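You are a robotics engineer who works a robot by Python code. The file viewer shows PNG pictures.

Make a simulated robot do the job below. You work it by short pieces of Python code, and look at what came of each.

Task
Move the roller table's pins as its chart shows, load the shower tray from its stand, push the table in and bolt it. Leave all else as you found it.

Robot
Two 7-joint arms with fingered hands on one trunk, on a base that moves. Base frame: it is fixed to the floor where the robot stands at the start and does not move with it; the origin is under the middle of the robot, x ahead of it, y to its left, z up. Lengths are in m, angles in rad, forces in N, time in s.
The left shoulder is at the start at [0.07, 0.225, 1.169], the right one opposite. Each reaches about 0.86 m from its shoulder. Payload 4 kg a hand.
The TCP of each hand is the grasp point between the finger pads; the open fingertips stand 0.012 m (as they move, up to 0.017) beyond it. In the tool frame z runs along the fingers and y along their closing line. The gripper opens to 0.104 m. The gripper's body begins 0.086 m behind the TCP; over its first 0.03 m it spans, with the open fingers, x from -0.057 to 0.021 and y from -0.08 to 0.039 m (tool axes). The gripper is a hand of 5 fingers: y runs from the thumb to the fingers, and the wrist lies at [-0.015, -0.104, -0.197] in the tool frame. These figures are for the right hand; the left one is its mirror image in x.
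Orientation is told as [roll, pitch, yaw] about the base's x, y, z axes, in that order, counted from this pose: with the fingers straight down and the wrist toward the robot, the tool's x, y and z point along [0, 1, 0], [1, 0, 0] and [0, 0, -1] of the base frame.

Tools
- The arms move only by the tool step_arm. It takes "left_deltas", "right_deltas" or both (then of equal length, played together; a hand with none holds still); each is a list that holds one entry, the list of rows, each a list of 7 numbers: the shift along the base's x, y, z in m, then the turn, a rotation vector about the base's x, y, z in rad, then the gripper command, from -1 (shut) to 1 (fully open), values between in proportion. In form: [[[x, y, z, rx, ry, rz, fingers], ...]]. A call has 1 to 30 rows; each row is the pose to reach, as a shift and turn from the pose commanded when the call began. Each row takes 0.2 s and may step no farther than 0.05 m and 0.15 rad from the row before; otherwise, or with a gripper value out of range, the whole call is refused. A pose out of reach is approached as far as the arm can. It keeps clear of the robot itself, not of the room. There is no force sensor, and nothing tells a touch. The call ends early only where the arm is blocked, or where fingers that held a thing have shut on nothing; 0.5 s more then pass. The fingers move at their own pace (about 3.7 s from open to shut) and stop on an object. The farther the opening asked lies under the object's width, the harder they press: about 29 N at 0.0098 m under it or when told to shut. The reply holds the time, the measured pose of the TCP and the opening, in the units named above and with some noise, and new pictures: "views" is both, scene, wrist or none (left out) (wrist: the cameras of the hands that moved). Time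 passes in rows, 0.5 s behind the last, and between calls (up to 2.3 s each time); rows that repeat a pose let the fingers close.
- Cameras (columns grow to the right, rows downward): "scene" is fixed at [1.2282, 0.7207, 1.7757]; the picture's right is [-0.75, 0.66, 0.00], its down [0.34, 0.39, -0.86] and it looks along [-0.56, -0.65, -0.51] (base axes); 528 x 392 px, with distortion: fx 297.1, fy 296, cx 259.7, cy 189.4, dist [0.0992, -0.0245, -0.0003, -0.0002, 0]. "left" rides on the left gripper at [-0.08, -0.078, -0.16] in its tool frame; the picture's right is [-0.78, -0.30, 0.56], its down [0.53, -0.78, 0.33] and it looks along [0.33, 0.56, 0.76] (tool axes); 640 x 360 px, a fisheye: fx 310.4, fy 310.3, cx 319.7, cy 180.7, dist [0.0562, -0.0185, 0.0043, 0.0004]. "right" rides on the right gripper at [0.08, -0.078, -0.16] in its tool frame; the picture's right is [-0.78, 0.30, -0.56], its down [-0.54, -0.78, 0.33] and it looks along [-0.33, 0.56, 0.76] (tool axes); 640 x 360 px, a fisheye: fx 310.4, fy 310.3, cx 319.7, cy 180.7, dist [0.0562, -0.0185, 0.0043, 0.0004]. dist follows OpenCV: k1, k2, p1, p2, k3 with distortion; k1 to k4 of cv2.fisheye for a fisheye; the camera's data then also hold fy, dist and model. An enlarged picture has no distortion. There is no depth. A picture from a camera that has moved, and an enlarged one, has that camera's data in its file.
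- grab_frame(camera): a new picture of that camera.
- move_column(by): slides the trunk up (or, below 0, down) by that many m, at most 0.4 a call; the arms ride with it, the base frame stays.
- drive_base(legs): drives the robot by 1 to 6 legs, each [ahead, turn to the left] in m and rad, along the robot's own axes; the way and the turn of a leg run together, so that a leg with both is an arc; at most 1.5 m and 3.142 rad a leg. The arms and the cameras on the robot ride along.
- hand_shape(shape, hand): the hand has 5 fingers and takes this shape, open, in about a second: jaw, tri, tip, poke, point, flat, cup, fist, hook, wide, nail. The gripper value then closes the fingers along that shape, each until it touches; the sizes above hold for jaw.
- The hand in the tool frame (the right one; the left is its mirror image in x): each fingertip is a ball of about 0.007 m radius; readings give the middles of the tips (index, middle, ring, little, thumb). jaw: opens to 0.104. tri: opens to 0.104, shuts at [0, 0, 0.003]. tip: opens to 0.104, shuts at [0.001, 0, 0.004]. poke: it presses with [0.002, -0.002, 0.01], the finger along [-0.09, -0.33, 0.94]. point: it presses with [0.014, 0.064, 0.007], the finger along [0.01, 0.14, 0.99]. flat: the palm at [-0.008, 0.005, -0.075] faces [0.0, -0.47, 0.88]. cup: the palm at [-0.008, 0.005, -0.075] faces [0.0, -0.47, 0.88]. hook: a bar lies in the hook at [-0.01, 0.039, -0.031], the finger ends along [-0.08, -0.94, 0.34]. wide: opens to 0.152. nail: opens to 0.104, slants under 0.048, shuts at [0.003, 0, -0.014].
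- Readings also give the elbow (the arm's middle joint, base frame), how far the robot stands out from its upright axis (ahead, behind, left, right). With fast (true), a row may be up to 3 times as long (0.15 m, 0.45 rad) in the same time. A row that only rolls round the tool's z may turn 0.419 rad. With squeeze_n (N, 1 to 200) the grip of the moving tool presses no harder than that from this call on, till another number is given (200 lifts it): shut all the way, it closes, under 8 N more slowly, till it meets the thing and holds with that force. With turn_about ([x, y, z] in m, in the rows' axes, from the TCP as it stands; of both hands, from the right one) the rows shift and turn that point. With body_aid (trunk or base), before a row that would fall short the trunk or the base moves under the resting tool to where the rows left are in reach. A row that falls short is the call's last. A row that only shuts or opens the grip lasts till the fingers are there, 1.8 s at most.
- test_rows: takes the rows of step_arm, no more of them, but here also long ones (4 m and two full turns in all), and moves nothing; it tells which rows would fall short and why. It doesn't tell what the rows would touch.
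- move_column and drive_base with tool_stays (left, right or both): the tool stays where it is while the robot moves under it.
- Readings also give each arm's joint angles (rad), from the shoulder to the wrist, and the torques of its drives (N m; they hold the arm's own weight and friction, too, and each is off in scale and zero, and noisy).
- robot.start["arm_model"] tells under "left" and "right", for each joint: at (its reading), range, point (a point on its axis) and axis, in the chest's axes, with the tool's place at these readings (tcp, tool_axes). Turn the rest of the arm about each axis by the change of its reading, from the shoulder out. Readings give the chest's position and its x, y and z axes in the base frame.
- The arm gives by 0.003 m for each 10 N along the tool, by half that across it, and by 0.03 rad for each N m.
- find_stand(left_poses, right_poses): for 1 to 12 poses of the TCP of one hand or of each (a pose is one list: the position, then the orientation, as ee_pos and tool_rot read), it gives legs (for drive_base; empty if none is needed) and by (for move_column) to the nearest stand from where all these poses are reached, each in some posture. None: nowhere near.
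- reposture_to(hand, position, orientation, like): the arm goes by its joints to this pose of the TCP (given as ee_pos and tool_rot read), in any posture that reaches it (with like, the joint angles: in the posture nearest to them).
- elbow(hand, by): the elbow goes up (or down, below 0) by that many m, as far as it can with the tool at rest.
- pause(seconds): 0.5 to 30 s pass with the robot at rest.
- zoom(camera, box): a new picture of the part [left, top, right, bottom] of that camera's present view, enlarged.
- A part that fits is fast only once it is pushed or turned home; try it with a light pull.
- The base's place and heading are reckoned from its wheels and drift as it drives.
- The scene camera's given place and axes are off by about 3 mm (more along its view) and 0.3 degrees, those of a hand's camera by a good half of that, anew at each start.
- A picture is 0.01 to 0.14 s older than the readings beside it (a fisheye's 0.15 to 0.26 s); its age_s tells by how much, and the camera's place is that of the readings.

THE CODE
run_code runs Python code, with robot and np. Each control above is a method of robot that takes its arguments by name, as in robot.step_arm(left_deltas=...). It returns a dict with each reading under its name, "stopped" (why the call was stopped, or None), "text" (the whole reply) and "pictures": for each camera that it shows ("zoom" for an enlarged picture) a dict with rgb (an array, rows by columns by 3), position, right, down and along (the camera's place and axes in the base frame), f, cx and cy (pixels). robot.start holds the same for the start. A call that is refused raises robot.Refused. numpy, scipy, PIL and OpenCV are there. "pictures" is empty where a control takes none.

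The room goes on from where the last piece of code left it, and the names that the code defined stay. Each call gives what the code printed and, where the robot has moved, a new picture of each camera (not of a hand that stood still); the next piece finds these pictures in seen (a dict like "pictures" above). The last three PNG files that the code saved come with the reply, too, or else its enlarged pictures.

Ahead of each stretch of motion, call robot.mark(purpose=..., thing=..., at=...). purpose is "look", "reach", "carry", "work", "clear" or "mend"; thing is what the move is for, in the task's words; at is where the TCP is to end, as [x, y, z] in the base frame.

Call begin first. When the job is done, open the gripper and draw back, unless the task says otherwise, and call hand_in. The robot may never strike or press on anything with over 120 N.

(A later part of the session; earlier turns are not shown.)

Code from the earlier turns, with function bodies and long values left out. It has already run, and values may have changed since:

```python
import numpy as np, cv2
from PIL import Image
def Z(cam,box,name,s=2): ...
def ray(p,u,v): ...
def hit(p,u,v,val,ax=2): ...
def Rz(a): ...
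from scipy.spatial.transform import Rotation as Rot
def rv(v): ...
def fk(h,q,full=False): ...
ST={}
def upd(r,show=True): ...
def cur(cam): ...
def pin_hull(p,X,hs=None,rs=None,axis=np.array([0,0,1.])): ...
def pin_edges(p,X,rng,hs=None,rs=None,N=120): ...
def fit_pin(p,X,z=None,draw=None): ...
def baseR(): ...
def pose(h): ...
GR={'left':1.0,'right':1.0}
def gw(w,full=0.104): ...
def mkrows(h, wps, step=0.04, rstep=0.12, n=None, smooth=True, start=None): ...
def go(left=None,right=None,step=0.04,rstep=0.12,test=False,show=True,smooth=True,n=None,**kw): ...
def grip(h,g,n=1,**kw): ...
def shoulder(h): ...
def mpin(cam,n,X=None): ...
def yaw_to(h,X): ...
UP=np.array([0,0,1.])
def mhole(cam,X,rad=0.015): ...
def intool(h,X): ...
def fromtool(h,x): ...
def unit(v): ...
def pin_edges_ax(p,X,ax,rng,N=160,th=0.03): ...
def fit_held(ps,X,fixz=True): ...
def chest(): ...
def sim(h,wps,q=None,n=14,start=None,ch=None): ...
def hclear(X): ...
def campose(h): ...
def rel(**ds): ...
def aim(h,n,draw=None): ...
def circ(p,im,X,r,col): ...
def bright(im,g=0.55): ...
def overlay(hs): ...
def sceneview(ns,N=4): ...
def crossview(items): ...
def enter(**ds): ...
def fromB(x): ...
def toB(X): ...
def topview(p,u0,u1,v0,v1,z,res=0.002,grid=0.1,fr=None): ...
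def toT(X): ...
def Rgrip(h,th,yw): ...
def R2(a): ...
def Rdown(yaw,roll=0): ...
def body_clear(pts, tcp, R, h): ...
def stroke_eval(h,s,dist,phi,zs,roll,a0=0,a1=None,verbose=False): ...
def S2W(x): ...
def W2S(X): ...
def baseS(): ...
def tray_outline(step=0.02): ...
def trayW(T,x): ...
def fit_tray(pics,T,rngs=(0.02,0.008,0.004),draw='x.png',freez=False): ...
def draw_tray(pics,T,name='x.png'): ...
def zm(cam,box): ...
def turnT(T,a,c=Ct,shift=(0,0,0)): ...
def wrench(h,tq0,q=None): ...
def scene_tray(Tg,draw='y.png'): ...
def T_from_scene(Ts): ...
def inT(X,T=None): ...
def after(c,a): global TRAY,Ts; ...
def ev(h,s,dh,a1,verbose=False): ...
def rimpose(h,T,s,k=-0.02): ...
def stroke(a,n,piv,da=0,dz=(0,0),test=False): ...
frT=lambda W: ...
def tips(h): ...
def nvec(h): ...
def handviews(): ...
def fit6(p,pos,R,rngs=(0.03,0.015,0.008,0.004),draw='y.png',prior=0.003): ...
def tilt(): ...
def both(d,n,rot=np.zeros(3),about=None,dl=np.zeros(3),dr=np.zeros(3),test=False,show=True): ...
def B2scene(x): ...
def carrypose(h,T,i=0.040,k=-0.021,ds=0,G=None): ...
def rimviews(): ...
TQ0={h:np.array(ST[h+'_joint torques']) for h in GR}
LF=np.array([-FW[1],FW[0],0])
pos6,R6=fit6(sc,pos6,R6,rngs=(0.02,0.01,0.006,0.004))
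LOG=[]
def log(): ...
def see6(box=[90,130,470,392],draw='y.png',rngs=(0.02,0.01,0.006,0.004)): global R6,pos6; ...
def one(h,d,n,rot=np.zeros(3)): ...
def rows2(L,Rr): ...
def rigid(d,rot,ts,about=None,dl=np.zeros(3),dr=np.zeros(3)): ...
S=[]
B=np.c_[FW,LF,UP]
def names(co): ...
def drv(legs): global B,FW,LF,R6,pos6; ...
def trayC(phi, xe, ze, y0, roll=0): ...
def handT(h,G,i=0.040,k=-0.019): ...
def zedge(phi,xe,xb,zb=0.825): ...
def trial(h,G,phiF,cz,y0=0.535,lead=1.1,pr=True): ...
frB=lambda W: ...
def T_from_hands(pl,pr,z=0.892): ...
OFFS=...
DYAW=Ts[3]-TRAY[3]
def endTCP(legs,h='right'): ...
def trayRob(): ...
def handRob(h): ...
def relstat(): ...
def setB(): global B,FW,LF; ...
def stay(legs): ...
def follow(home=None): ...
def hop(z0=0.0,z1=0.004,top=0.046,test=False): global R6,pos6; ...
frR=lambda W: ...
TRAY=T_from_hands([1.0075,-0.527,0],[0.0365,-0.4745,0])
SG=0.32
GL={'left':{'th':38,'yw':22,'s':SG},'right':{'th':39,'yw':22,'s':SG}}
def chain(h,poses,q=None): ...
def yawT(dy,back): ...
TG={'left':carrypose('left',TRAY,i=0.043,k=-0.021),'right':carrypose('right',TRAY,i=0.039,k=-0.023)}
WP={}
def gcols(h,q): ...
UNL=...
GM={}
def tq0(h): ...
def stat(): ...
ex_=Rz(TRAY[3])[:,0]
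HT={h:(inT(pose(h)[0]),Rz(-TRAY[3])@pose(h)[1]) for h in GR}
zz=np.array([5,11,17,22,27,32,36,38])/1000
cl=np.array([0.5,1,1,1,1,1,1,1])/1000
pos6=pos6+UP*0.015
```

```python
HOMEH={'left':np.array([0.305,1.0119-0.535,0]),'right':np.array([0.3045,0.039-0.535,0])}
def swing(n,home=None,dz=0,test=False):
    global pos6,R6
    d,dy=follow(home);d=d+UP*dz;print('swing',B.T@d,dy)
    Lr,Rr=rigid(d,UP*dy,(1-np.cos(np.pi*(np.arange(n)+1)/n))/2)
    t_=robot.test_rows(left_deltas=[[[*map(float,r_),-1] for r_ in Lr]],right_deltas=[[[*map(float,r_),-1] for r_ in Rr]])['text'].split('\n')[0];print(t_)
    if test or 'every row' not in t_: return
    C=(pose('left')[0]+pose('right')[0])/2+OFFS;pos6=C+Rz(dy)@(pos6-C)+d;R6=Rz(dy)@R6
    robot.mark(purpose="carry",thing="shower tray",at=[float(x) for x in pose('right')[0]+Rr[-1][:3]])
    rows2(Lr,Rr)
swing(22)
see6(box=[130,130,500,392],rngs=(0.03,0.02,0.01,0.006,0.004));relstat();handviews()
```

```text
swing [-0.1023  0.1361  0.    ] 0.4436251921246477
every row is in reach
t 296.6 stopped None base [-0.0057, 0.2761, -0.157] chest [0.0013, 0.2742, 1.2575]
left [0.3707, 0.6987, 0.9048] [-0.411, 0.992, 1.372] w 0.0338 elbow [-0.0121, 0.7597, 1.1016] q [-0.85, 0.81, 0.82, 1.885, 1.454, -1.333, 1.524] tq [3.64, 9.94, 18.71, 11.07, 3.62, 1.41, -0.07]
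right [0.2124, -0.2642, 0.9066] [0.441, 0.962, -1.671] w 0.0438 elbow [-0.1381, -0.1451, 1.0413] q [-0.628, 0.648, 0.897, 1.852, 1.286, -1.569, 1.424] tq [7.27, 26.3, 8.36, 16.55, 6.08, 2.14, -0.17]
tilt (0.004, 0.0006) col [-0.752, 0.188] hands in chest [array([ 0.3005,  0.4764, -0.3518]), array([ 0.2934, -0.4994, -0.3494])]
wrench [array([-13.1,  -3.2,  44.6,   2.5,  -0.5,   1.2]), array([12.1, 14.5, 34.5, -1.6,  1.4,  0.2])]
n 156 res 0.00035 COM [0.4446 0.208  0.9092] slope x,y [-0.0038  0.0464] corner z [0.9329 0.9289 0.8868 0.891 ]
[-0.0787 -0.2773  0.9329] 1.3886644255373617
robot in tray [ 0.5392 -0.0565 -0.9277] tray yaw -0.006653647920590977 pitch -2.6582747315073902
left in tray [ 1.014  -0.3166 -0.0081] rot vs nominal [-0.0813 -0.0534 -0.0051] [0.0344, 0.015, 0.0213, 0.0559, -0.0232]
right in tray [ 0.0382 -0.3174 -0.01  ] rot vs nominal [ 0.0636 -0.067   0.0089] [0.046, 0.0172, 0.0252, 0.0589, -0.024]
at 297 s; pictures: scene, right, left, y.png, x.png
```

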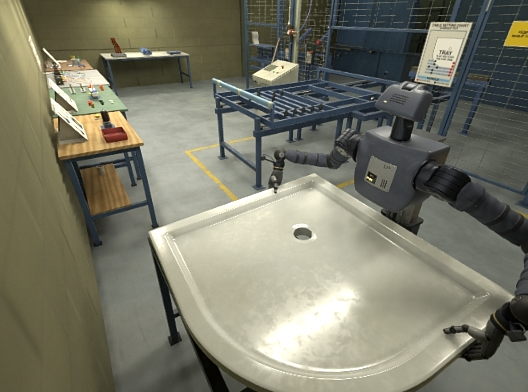

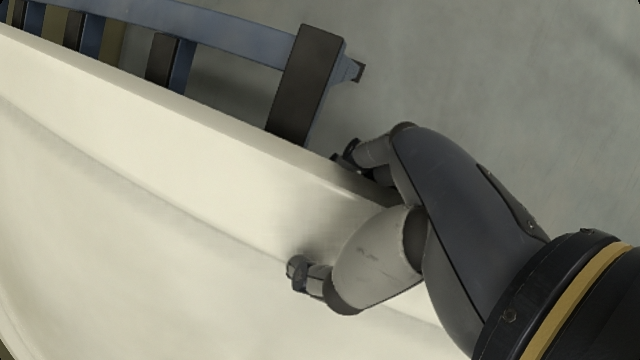

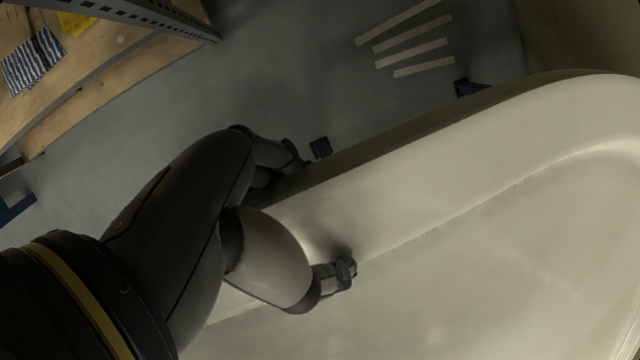

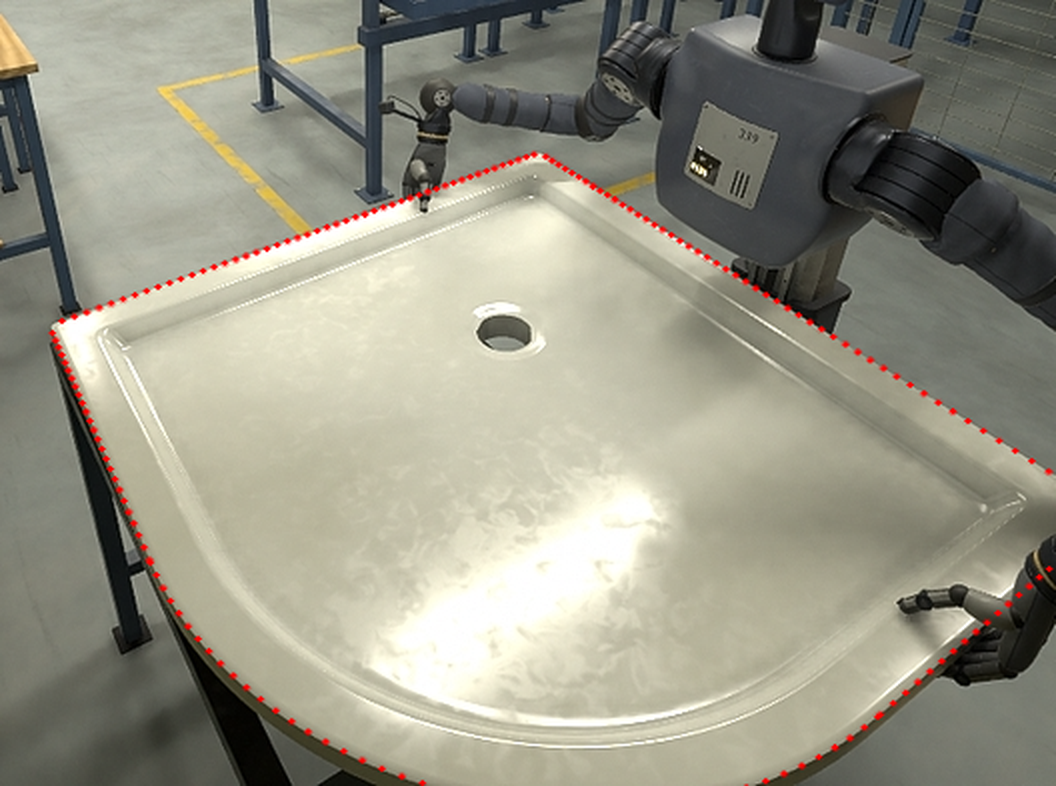

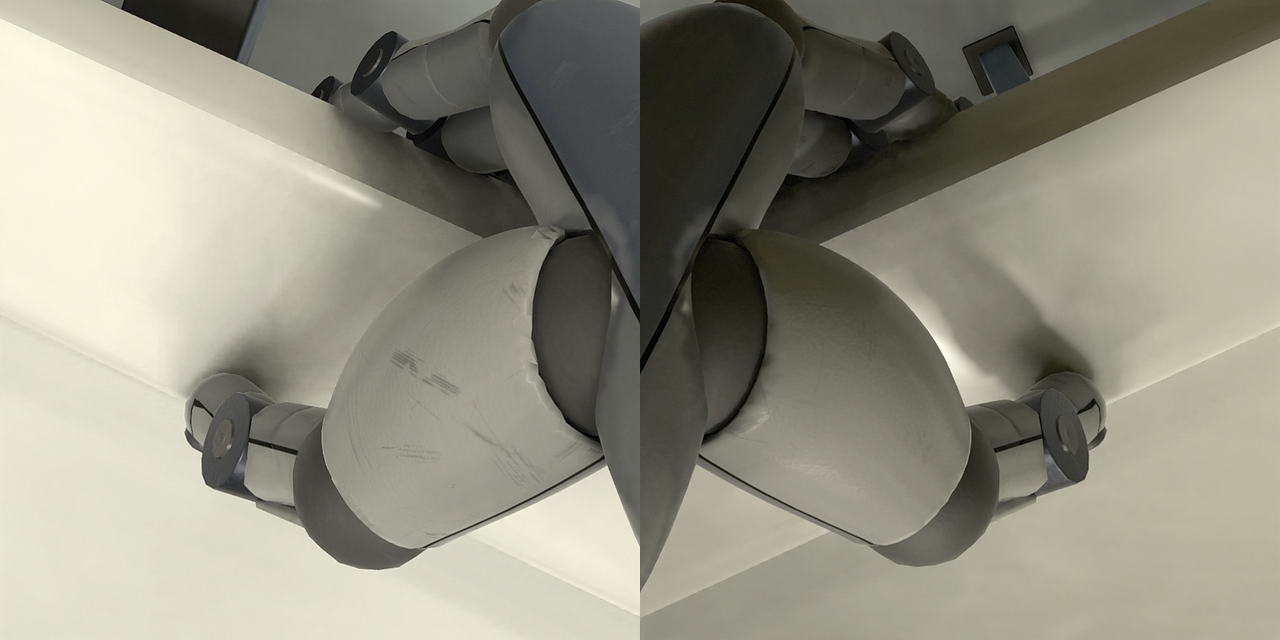

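```python
legs=[[-0.15,0.004]]
robot.mark(purpose="carry",thing="shower tray",at=endTCP(legs))
drv(legs)
see6(box=[150,130,528,392],rngs=(0.03,0.02,0.01,0.006,0.004));relstat();handviews()
```

```text
t 298.5 stopped None base [-0.1513, 0.2965, -0.15] chest [-0.1463, 0.2984, 1.2568]
left [0.2182, 0.7259, 0.9053] [-0.404, 0.992, 1.388] w 0.0344 elbow [-0.1627, 0.7758, 1.1039] q [-0.855, 0.806, 0.827, 1.883, 1.45, -1.337, 1.525] tq [5.19, 10.32, 16.7, 13.16, 4.56, 2.76, -0.06]
right [0.0688, -0.2376, 0.9051] [0.454, 0.968, -1.653] w 0.0434 elbow [-0.2808, -0.1215, 1.044] q [-0.627, 0.644, 0.894, 1.852, 1.29, -1.566, 1.419] tq [6.24, 26.3, 10.13, 15.49, 5.24, 1.94, -0.18]
tilt (0.0029, 0.0) col [-0.752, 0.188] hands in chest [array([ 0.2972,  0.4774, -0.3506]), array([ 0.2941, -0.4977, -0.3509])]
wrench [array([ -4. , -10. ,  38.8,   2.6,  -0.8,   1.2]), array([ 7.5, 10. , 36.1, -1.6,  1.3,  0.1])]
dt 1.9 moved 0.147 turn 0.007
[]
[0.0344, 0.015, 0.0215, 0.0576, -0.0226]
[0.047, 0.0172, 0.0252, 0.0581, -0.0217]
n 177 res 0.0004 COM [0.2974 0.2146 0.9091] slope x,y [-0.0032  0.0455] corner z [0.9321 0.9287 0.8869 0.8915]
[-0.2188 -0.251   0.9321] 1.398272391035798
robot in tray [ 0.5317 -0.0563 -0.9273] tray yaw -0.0040456824221548615 pitch -2.6075832489177224
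left in tray [ 1.0098 -0.314  -0.0078] rot vs nominal [-0.0818 -0.0487 -0.0044] [0.0344, 0.015, 0.0215, 0.0576, -0.0226]
right in tray [ 0.0348 -0.3143 -0.0111] rot vs nominal [ 0.0695 -0.0732  0.0068] [0.047, 0.0172, 0.0252, 0.0581, -0.0217]
at 299 s; pictures: scene, right, left, y.png, x.png
```

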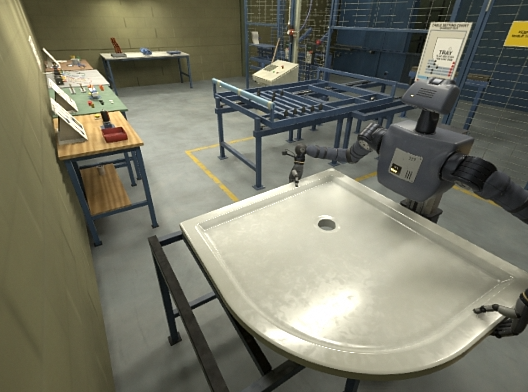

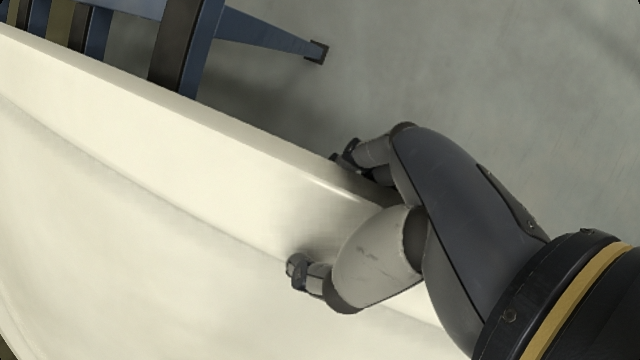

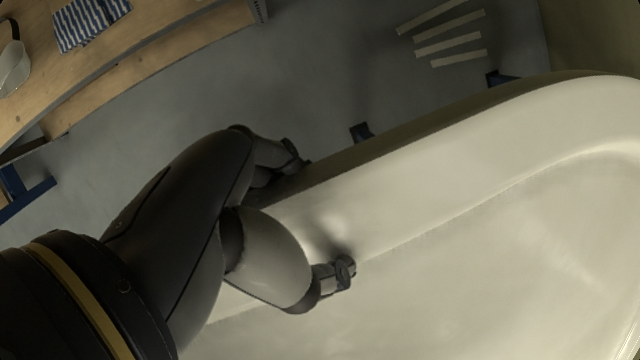

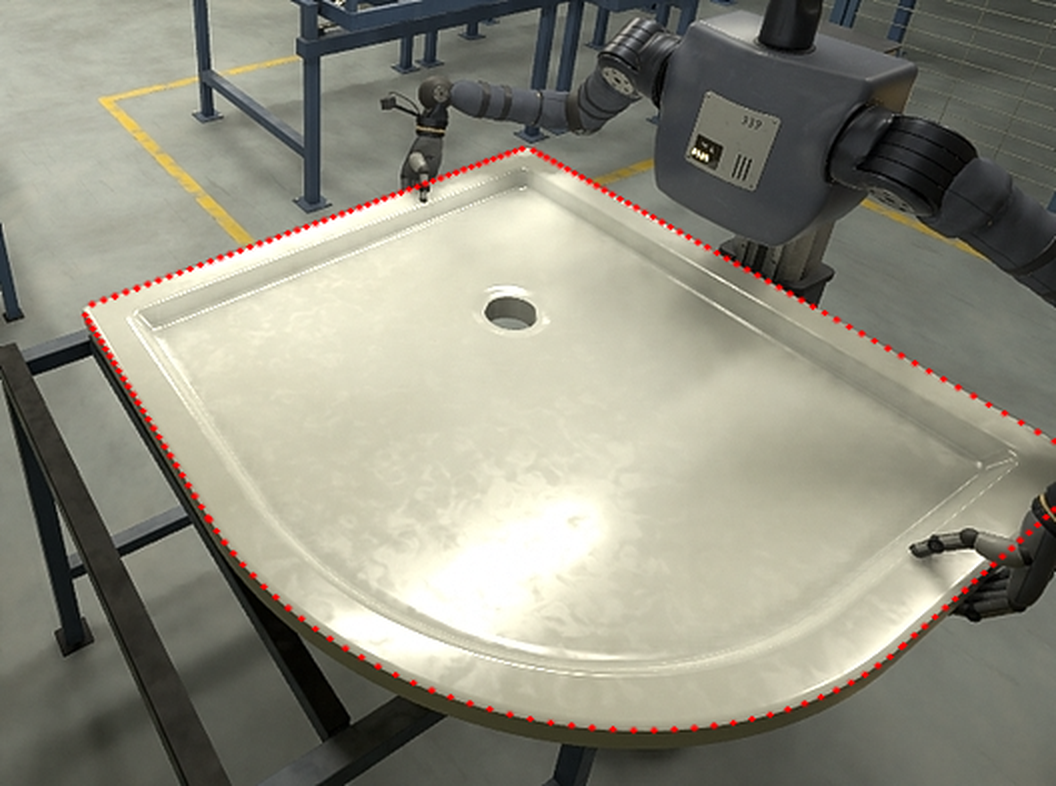

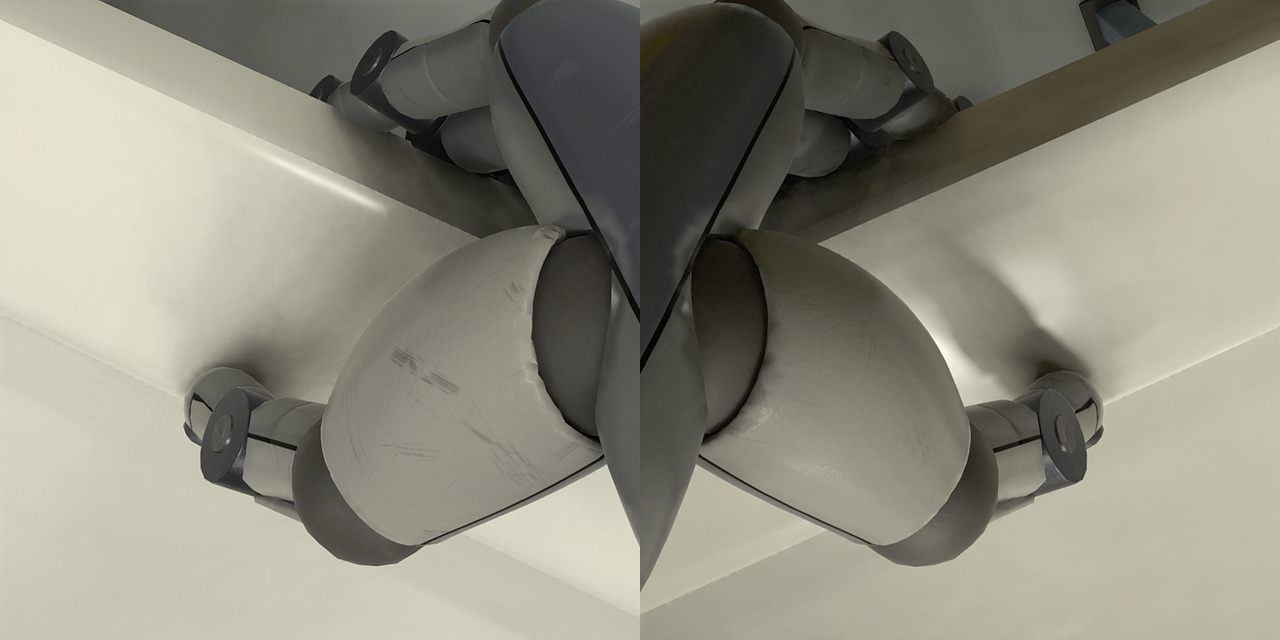

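```python
HP={'left':np.array([1.012,-0.317,-0.010]),'right':np.array([0.038,-0.317,-0.010])}
def tmove(states,s0,purpose="carry",test=False,extra=None):
    # states: (phi, xe, ze, y0, roll, hand pitch); rows relative to state s0
    global pos6,R6,S_NOW
    Q=Rz(ST['robot x, y, heading'][2]);p0,Ra=trayC(*s0[:5]);Rh0=trayC(s0[5],*s0[1:5])[1];out={h:[] for h in GR}
    for j,s_ in enumerate(states):
        p1,Rb=trayC(*s_[:5]);Rh1=trayC(s_[5],*s_[1:5])[1]
        for h in GR:
            E_=np.eye(3) if extra is None else rv(Rh1@np.array(extra[h])*(j+1)/len(states))
            out[h].append(np.r_[Q@(p1+Rb@HP[h]-p0-Ra@HP[h]),Q@Rot.from_matrix(E_@Rh1@Rh0.T).as_rotvec()])
    t_=robot.test_rows(**{h+'_deltas':[[[*map(float,r_),-1] for r_ in out[h]]] for h in GR})['text'];print(t_.split('left fingertips')[0],'max step',max(np.linalg.norm(np.diff(np.array(out[h])[:,:3],axis=0),axis=1).max() for h in GR))
    if test or 'every row' not in t_: return
    robot.mark(purpose=purpose,thing="shower tray",at=[float(x) for x in pose('right')[0]+out['right'][-1][:3]])
    rows2(out['left'],out['right']);S_NOW=states[-1]
    Qs=Rz(ST['robot x, y, heading'][2]+DYAW);pos6=pos6+Qs@(p1-p0);R6=Qs@Rb@Ra.T@Qs.T@R6
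    for h in GR: print(h,'off nominal',handRob(h)[0]-(p1+Rb@HP[h]))
def ease(n): return (1-np.cos(np.pi*(np.arange(n)+1)/n))/2
def onbar(phi,xb,zb,sb=None,xe=None):
    if sb is None: sb=(xb-xe-0.092*np.sin(phi))/np.cos(phi)
    return xb-sb*np.cos(phi)-0.092*np.sin(phi),zb-sb*np.sin(phi)+0.092*np.cos(phi)
S_NOW=(-0.046,-0.017,0.930,0.535,0,0)
p0_,Ra_=trayC(*S_NOW[:5])
for h in GR: print(h,handRob(h)[0]-(p0_+Ra_@HP[h]))
pr_=seen['right'];print('bar front edge',[Rz(-ST['robot x, y, heading'][2])@(hit(pr_,u_,v_,0.8)-np.r_[ST['robot x, y, heading'][:2],0]) for u_,v_ in [(177,89),(202,5)]])
XB=0.481
sts=[]
for t_ in ease(20):
    ph_=-0.046+(0.60+0.046)*t_
    if ph_<0: xe_,ze_=-0.017,0.892+ph_/-0.046*0.038
    else:
        xe_,ze_=onbar(ph_,XB,0.80,sb=0.498)
        if xe_>-0.012: xe_,ze_=onbar(ph_,XB,0.80,xe=-0.012)
    sts.append((ph_,xe_,ze_,0.535,0,max(ph_,0)))
print(np.array(sts)[::3,:3])
tmove(sts,S_NOW)
see6(box=[150,100,528,392],rngs=(0.03,0.02,0.01,0.006,0.004));relstat();handviews()
```

```text
left [ 0.002   0.0028 -0.0001]
right [-0.0018  0.0018 -0.0003]
bar front edge [array([ 0.4746, -0.5208,  0.8   ]), array([ 0.4737, -0.6064,  0.8   ])]
[[-0.042  -0.017   0.9267]
 [ 0.0157 -0.0184  0.8842]
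 [ 0.1304 -0.0247  0.8265]
 [ 0.277  -0.0232  0.7523]
 [ 0.4236 -0.012   0.6786]
 [ 0.5383 -0.012   0.6128]
 [ 0.596  -0.012   0.5768]]
every row is in reach
 max step 0.012762316317969122
t 303.2 stopped None base [-0.1513, 0.2966, -0.15] chest [-0.1513, 0.2974, 1.2567]
left [0.1706, 0.7352, 0.7523] [-1.267, 0.745, 0.718] w 0.0337 elbow [-0.1886, 0.6557, 0.9963] q [-0.607, 0.346, 0.745, 1.328, 1.773, -1.059, 0.353] tq [2.29, 6.76, 4.06, 12.45, 3.81, -0.33, -0.18]
right [0.0188, -0.2331, 0.7504] [1.288, 0.724, -1.032] w 0.0445 elbow [-0.263, -0.0155, 0.9733] q [-0.482, 0.265, 0.937, 1.262, 1.613, -1.218, 0.319] tq [4.54, 18.14, 2.12, 15.51, 5.68, -1.23, -0.43]
tilt (-0.001, 0.0006) col [-0.752, 0.188] hands in chest [array([ 0.2519,  0.4809, -0.5049]), array([ 0.2474, -0.4992, -0.5063])]
wrench [array([10.5, -9.4, 12.8,  2. ,  0.6,  1.1]), array([11.3,  7.4, 19.8, -1.4, -0.3, -0.4])]
left off nominal [-0.0025  0.0048  0.0074]
right off nominal [-0.0079 -0.0013  0.0055]
n 76 res 0.00044 COM [0.2182 0.2114 0.8427] slope x,y [ 0.0095 -0.5267] corner z [0.5904 0.6004 1.1139 1.036 ]
[-0.233  -0.2448  0.5904] 1.3864275164392563
robot in tray [ 0.5198  0.2933 -0.5169] tray yaw -0.01589055701869646 pitch 31.78060719589747
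left in tray [ 1.0126 -0.3088 -0.0104] rot vs nominal [-0.0675 -0.0424  0.0162] [0.0286, 0.0107, 0.0179, 0.0562, -0.0258]
right in tray [ 0.0326 -0.3213 -0.0095] rot vs nominal [ 0.0525 -0.063   0.0014] [0.0427, 0.0144, 0.0252, 0.0559, -0.026]
at 303 s; pictures: scene, right, left, y.png, x.png
```

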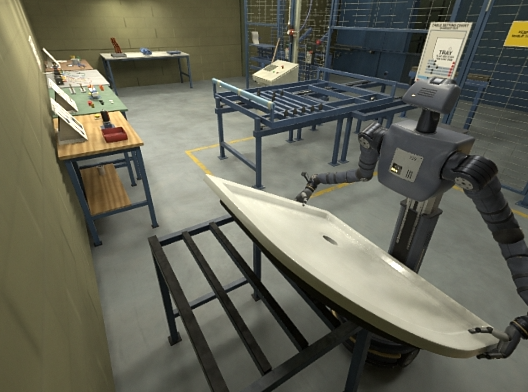

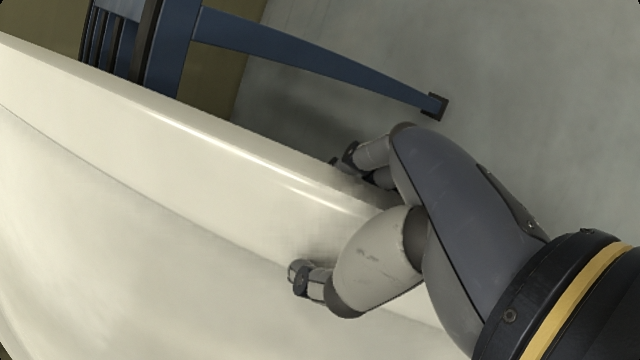

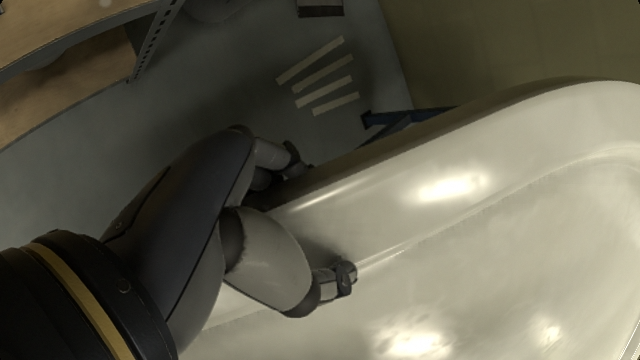

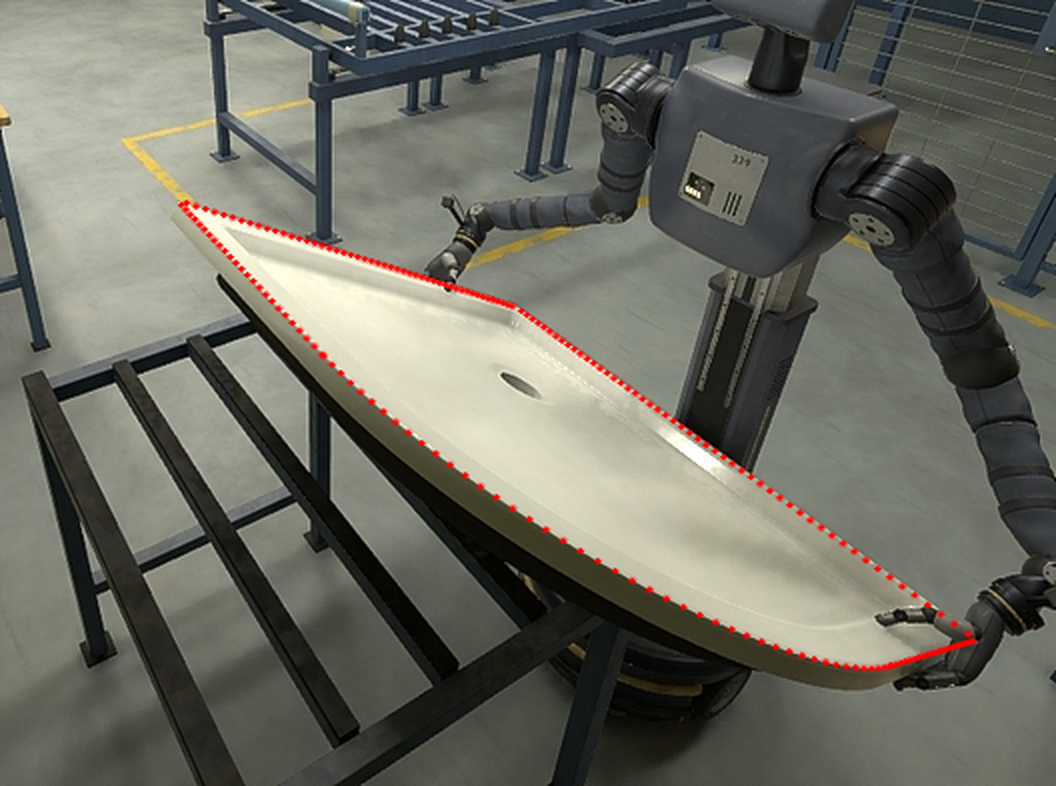

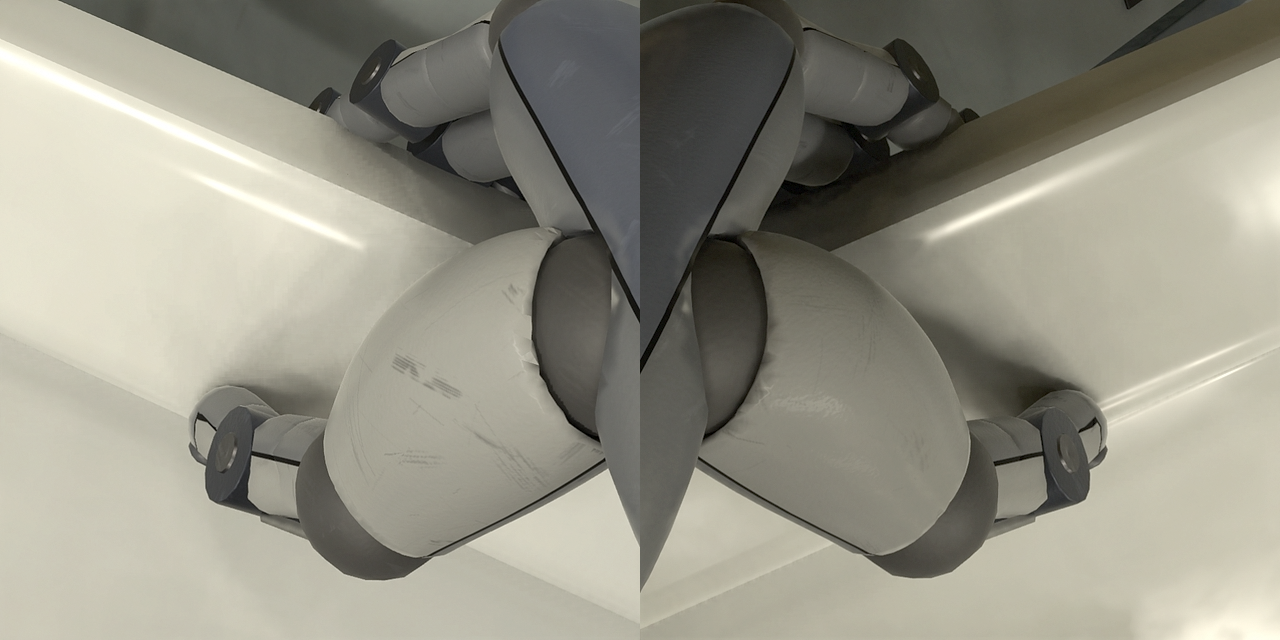

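```python
upd(robot.move_column(by=-0.25,tool_stays='both'));log();stat()
for h in GR: print(h,'elbow',Rz(-ST['robot x, y, heading'][2])@(np.array(ST[h+'_elbow'])-np.r_[ST['robot x, y, heading'][:2],0]))
from scipy.optimize import brentq
def phi_on(xe,ze,xb,zb): return np.arctan2(zb-ze,xb-xe)+np.arcsin(0.092/np.hypot(zb-ze,xb-xe))
sts=[]
for t_ in ease(18):
    ze_=S_NOW[2]+(0.325-S_NOW[2])*t_;xe_=-0.012-0.016*t_**2;ph_=phi_on(xe_,ze_,XB,0.8);sts.append((ph_,xe_,ze_,0.535,0,ph_-0.03*t_))
print(np.array(sts)[::3,:3])
if not ST['stopped']: tmove(sts,S_NOW)
handviews();Z('scene',[260,200,528,392],'s1',2)
```

```text
t 307.4 stopped None base [-0.1513, 0.2965, -0.15] chest [-0.151, 0.2973, 1.0074]
left [0.171, 0.7352, 0.7523] [-1.273, 0.748, 0.716] w 0.0338 elbow [-0.2651, 0.6996, 0.8483] q [-1.018, 0.443, 1.131, 2.011, 1.873, -1.112, 0.981] tq [0.23, 6.94, 9.1, 11.5, 3.69, 3.25, -0.2]
right [0.0193, -0.2334, 0.7505] [1.289, 0.726, -1.032] w 0.0449 elbow [-0.3405, -0.0342, 0.7861] q [-0.782, 0.354, 1.222, 1.958, 1.73, -1.342, 0.997] tq [1.84, 20.94, 5.46, 14.6, 5.43, 3.69, -0.45]
tilt (-0.002, 0.0004) col [-0.502, 0.438] hands in chest [array([ 0.252 ,  0.4812, -0.2558]), array([ 0.2477, -0.4991, -0.2572])]
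wrench [array([ 12.6, -11.4,  15.4,   2.4,   0.3,   1.7]), array([20. ,  9.1, 20.5, -1.8,  0.1, -0.4])]
left elbow [-0.1728  0.3816  0.8483]
right elbow [-0.1377 -0.3553  0.7861]
[[ 0.6029 -0.012   0.5723]
 [ 0.6436 -0.0122  0.545 ]
 [ 0.7151 -0.0137  0.4922]
 [ 0.7896 -0.0175  0.428 ]
 [ 0.8464 -0.0228  0.3695]
 [ 0.8775 -0.027   0.3325]]
every row is in reach
 max step 0.017433223444285304
t 311.4 stopped None base [-0.1513, 0.2966, -0.15] chest [-0.1505, 0.296, 1.0066]
left [0.0942, 0.7479, 0.5681] [-1.5, 0.582, 0.573] w 0.0349 elbow [-0.2272, 0.6231, 0.7558] q [-0.691, 0.209, 0.993, 1.344, 1.983, -1.333, 0.124] tq [2.04, 6.51, 4.97, 17.06, 7.47, -3.59, -0.18]
right [-0.0559, -0.2222, 0.563] [1.53, 0.56, -0.886] w 0.0464 elbow [-0.2933, 0.0102, 0.7335] q [-0.574, 0.188, 1.14, 1.258, 1.866, -1.461, 0.12] tq [2.41, 21.01, 3.88, 20.09, 10.48, -5.04, -0.32]
tilt (0.0002, 0.0011) col [-0.502, 0.438] hands in chest [array([ 0.1742,  0.483 , -0.439 ]), array([ 0.1714, -0.4986, -0.443 ])]
wrench [array([ 12.7, -17.6,  31.6,   2.1,   0.8,   1.7]), array([13.3, 14.4, 42.4, -1.5, -0.6, -0.6])]
left off nominal [-0.0056  0.0059  0.0044]
right off nominal [-0.009  -0.0017 -0.0007]
at 311 s; pictures: scene, right, left, x.png, s1.png
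```

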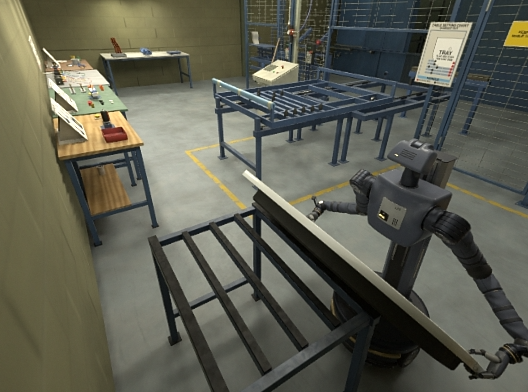

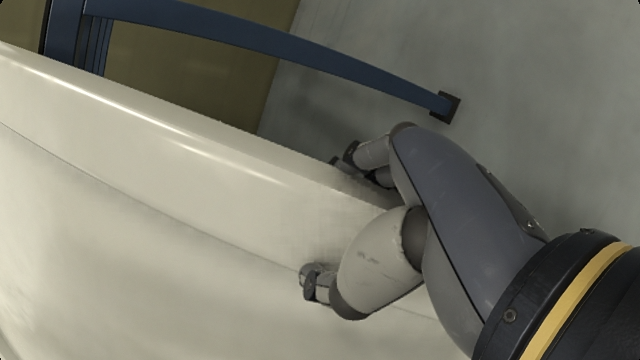

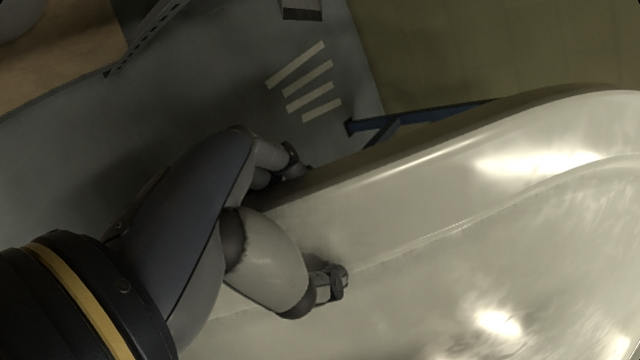

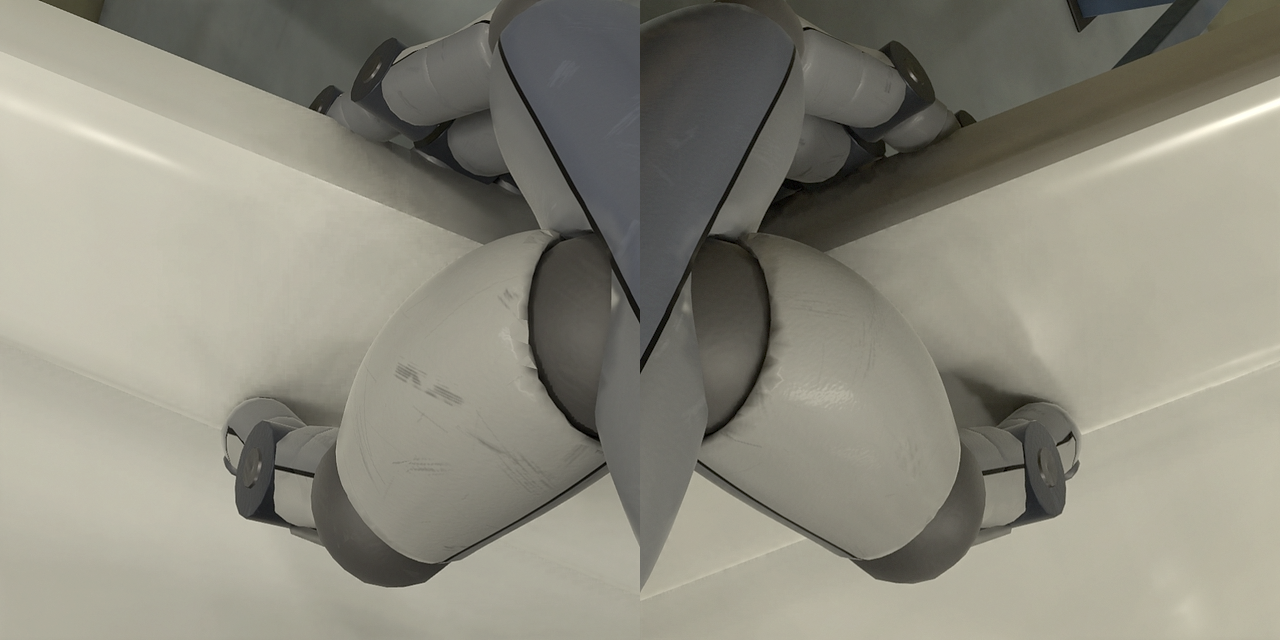

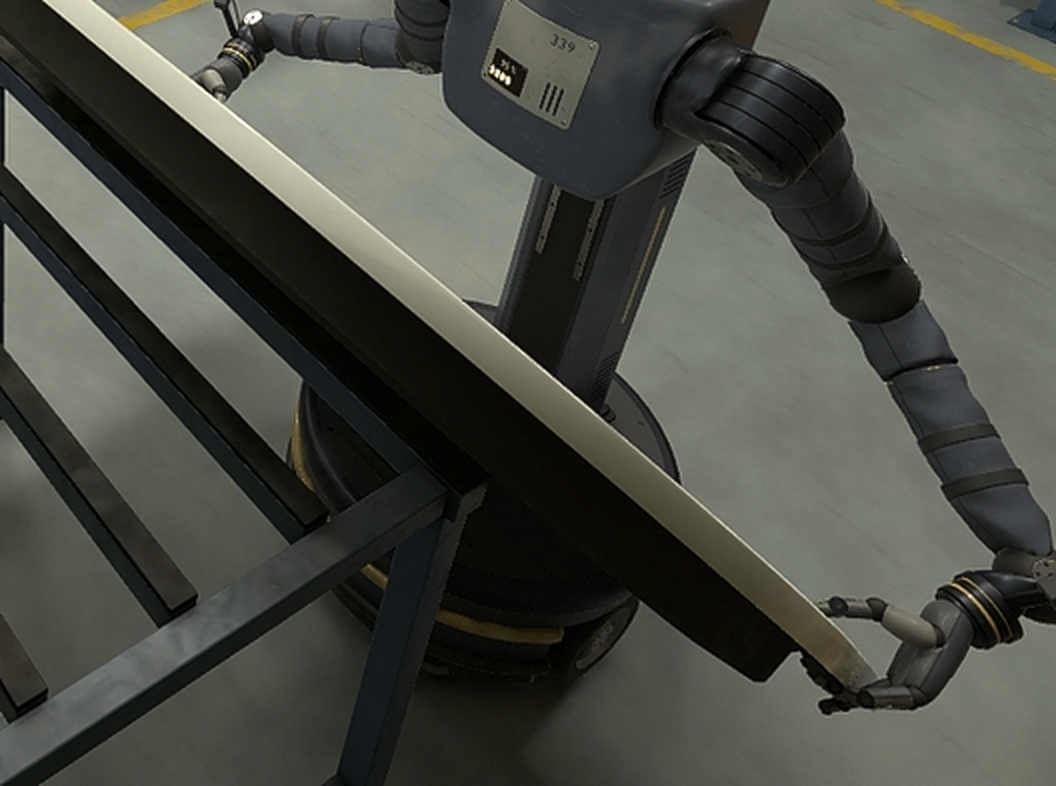

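```python
sts=[];s0_=S_NOW
for t_ in ease(6):
    ze_=s0_[2]+(0.285-s0_[2])*t_;xe_=-0.028;ph_=phi_on(xe_,ze_,XB,0.8);sts.append((ph_,xe_,ze_,0.535,0,ph_-0.03))
tmove(sts,S_NOW);print(S_NOW)
handviews();q_=Z('scene',[330,260,528,392],'s1',2);Image.fromarray(bright(q_['rgb'],0.45)).resize((1056,786),Image.LANCZOS).save('s1.png')
```

```text
every row is in reach
 max step 0.008494539169431164
t 313.0 stopped None base [-0.1513, 0.2965, -0.15] chest [-0.1502, 0.2961, 1.0066]
left [0.0863, 0.7488, 0.5343] [-1.53, 0.557, 0.554] w 0.0352 elbow [-0.2066, 0.625, 0.7438] q [-0.623, 0.229, 0.983, 1.161, 1.995, -1.389, -0.014] tq [1.77, 6.94, 4.51, 16.36, 7.62, -5.49, -0.21]
right [-0.063, -0.2209, 0.5323] [1.551, 0.534, -0.872] w 0.0468 elbow [-0.2773, -0.0031, 0.7278] q [-0.518, 0.225, 1.133, 1.061, 1.876, -1.503, -0.031] tq [3.27, 20.92, 3.5, 18.36, 10.08, -6.62, -0.33]
tilt (0.0004, 0.0009) col [-0.502, 0.438] hands in chest [array([ 0.166 ,  0.4827, -0.4727]), array([ 0.1641, -0.4984, -0.4738])]
wrench [array([ 10.7, -17.8,  34.8,   1.9,   0.6,   1.3]), array([13.2, 14.5, 42.5, -1.4, -0.9, -0.7])]
left off nominal [-0.005   0.0057  0.0034]
right off nominal [-0.0077 -0.0014  0.0014]
(np.float64(0.9186578970574872), -0.028, np.float64(0.285), 0.535, 0, np.float64(0.8886578970574872))
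at 313 s; pictures: scene, right, left, x.png, s1.png
```

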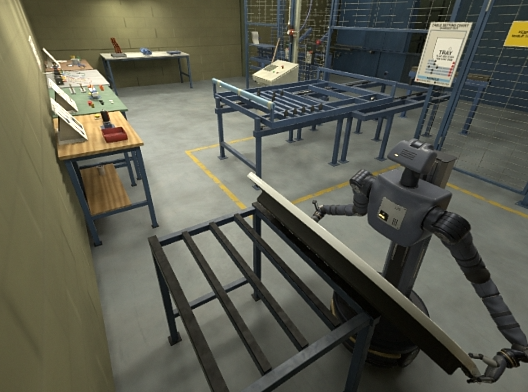

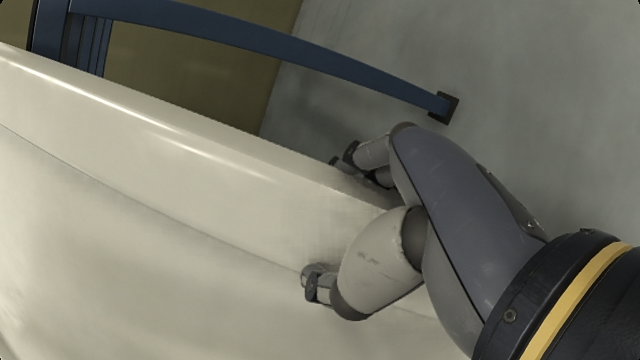

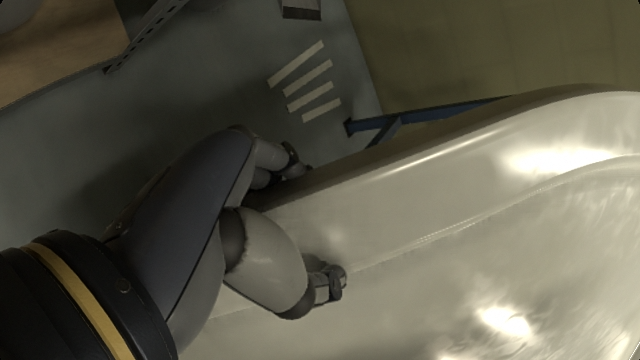

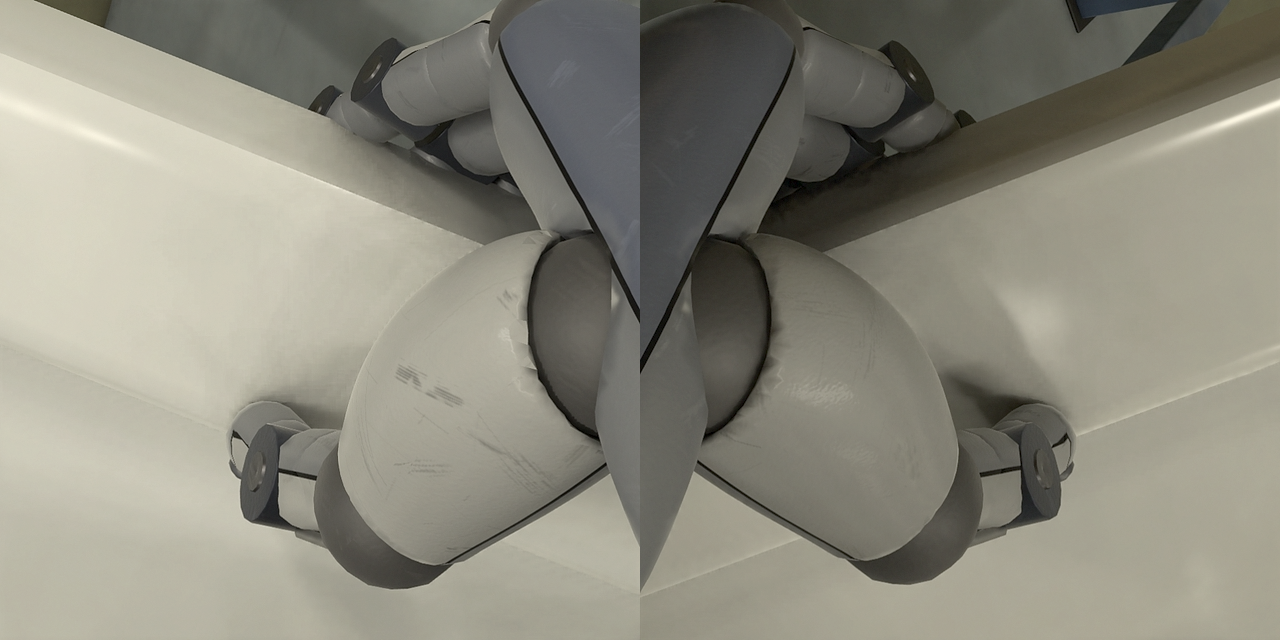

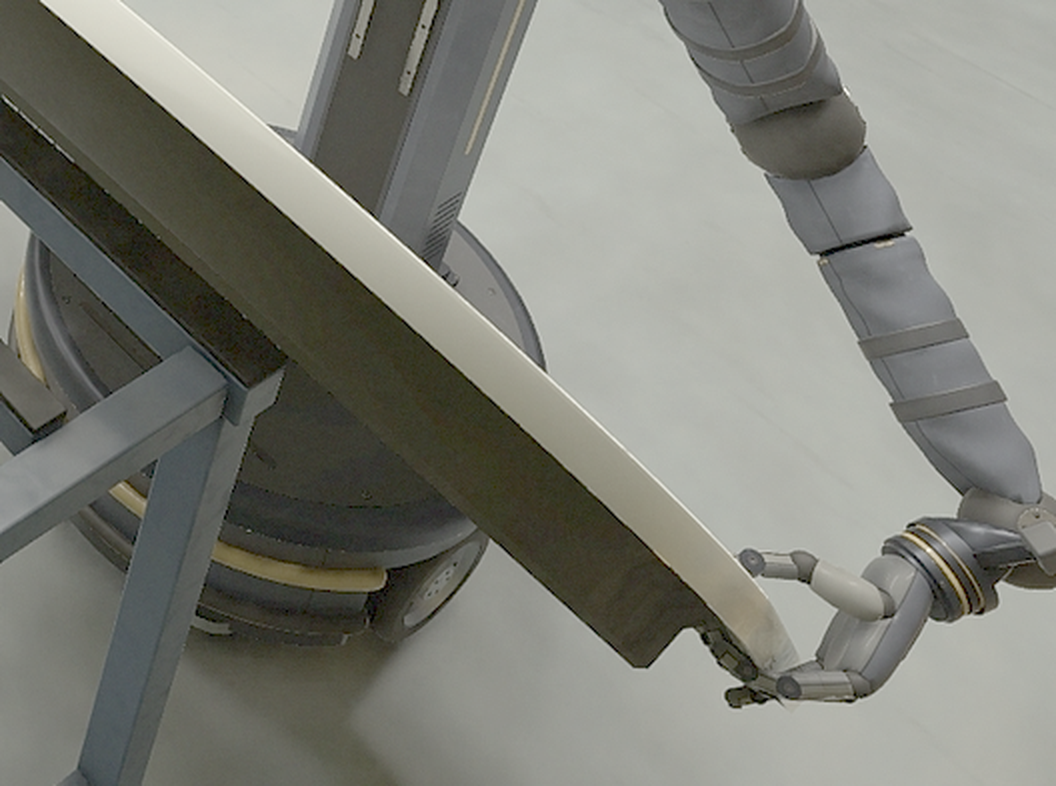

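```python
def inRob(p_,uv,y_=None,z_=None):
    b_=ST['robot x, y, heading'];Q=Rz(-(b_[2]+DYAW));o_,d_=ray(p_,*uv);o_=Q@(o_-np.r_[b_[:2],0]-OFFS);d_=Q@d_
    return o_+d_*((y_-o_[1])/d_[1] if y_ is not None else (z_-o_[2])/d_[2])
OFFS=OFFS+np.array([0.002,0.005,0])
q1=Z('scene',[440,350,496,392],'s1',2);Image.fromarray(bright(q1['rgb'],0.45)).resize((1056,786),Image.LANCZOS).save('s1.png')
q2=Z('scene',[235,160,291,202],'s2',2)
print('floor corner',inRob(q_,(642,668),y_=0.43),'skirt corner',inRob(q_,(790,712),y_=0.52))
for z_ in (0.24,0.25,0.26,0.27): print(z_,[inRob(q_,uv,z_=z_)[:2] for uv in [(66,300),(366,496),(493,291)]])
```

```text
floor corner [0.0297 0.43   0.2341] skirt corner [-0.0365  0.52    0.2434]
0.24 [array([ 0.191, -0.123]), array([0.1054, 0.1961]), array([-0.2158,  0.111 ])]
0.25 [array([ 0.1979, -0.1179]), array([0.1128, 0.1992]), array([-0.2063,  0.1146])]
0.26 [array([ 0.2047, -0.1127]), array([0.1203, 0.2023]), array([-0.1967,  0.1183])]
0.27 [array([ 0.2116, -0.1075]), array([0.1277, 0.2054]), array([-0.1872,  0.1219])]
at 313 s; pictures: s1.png, s2.png
```

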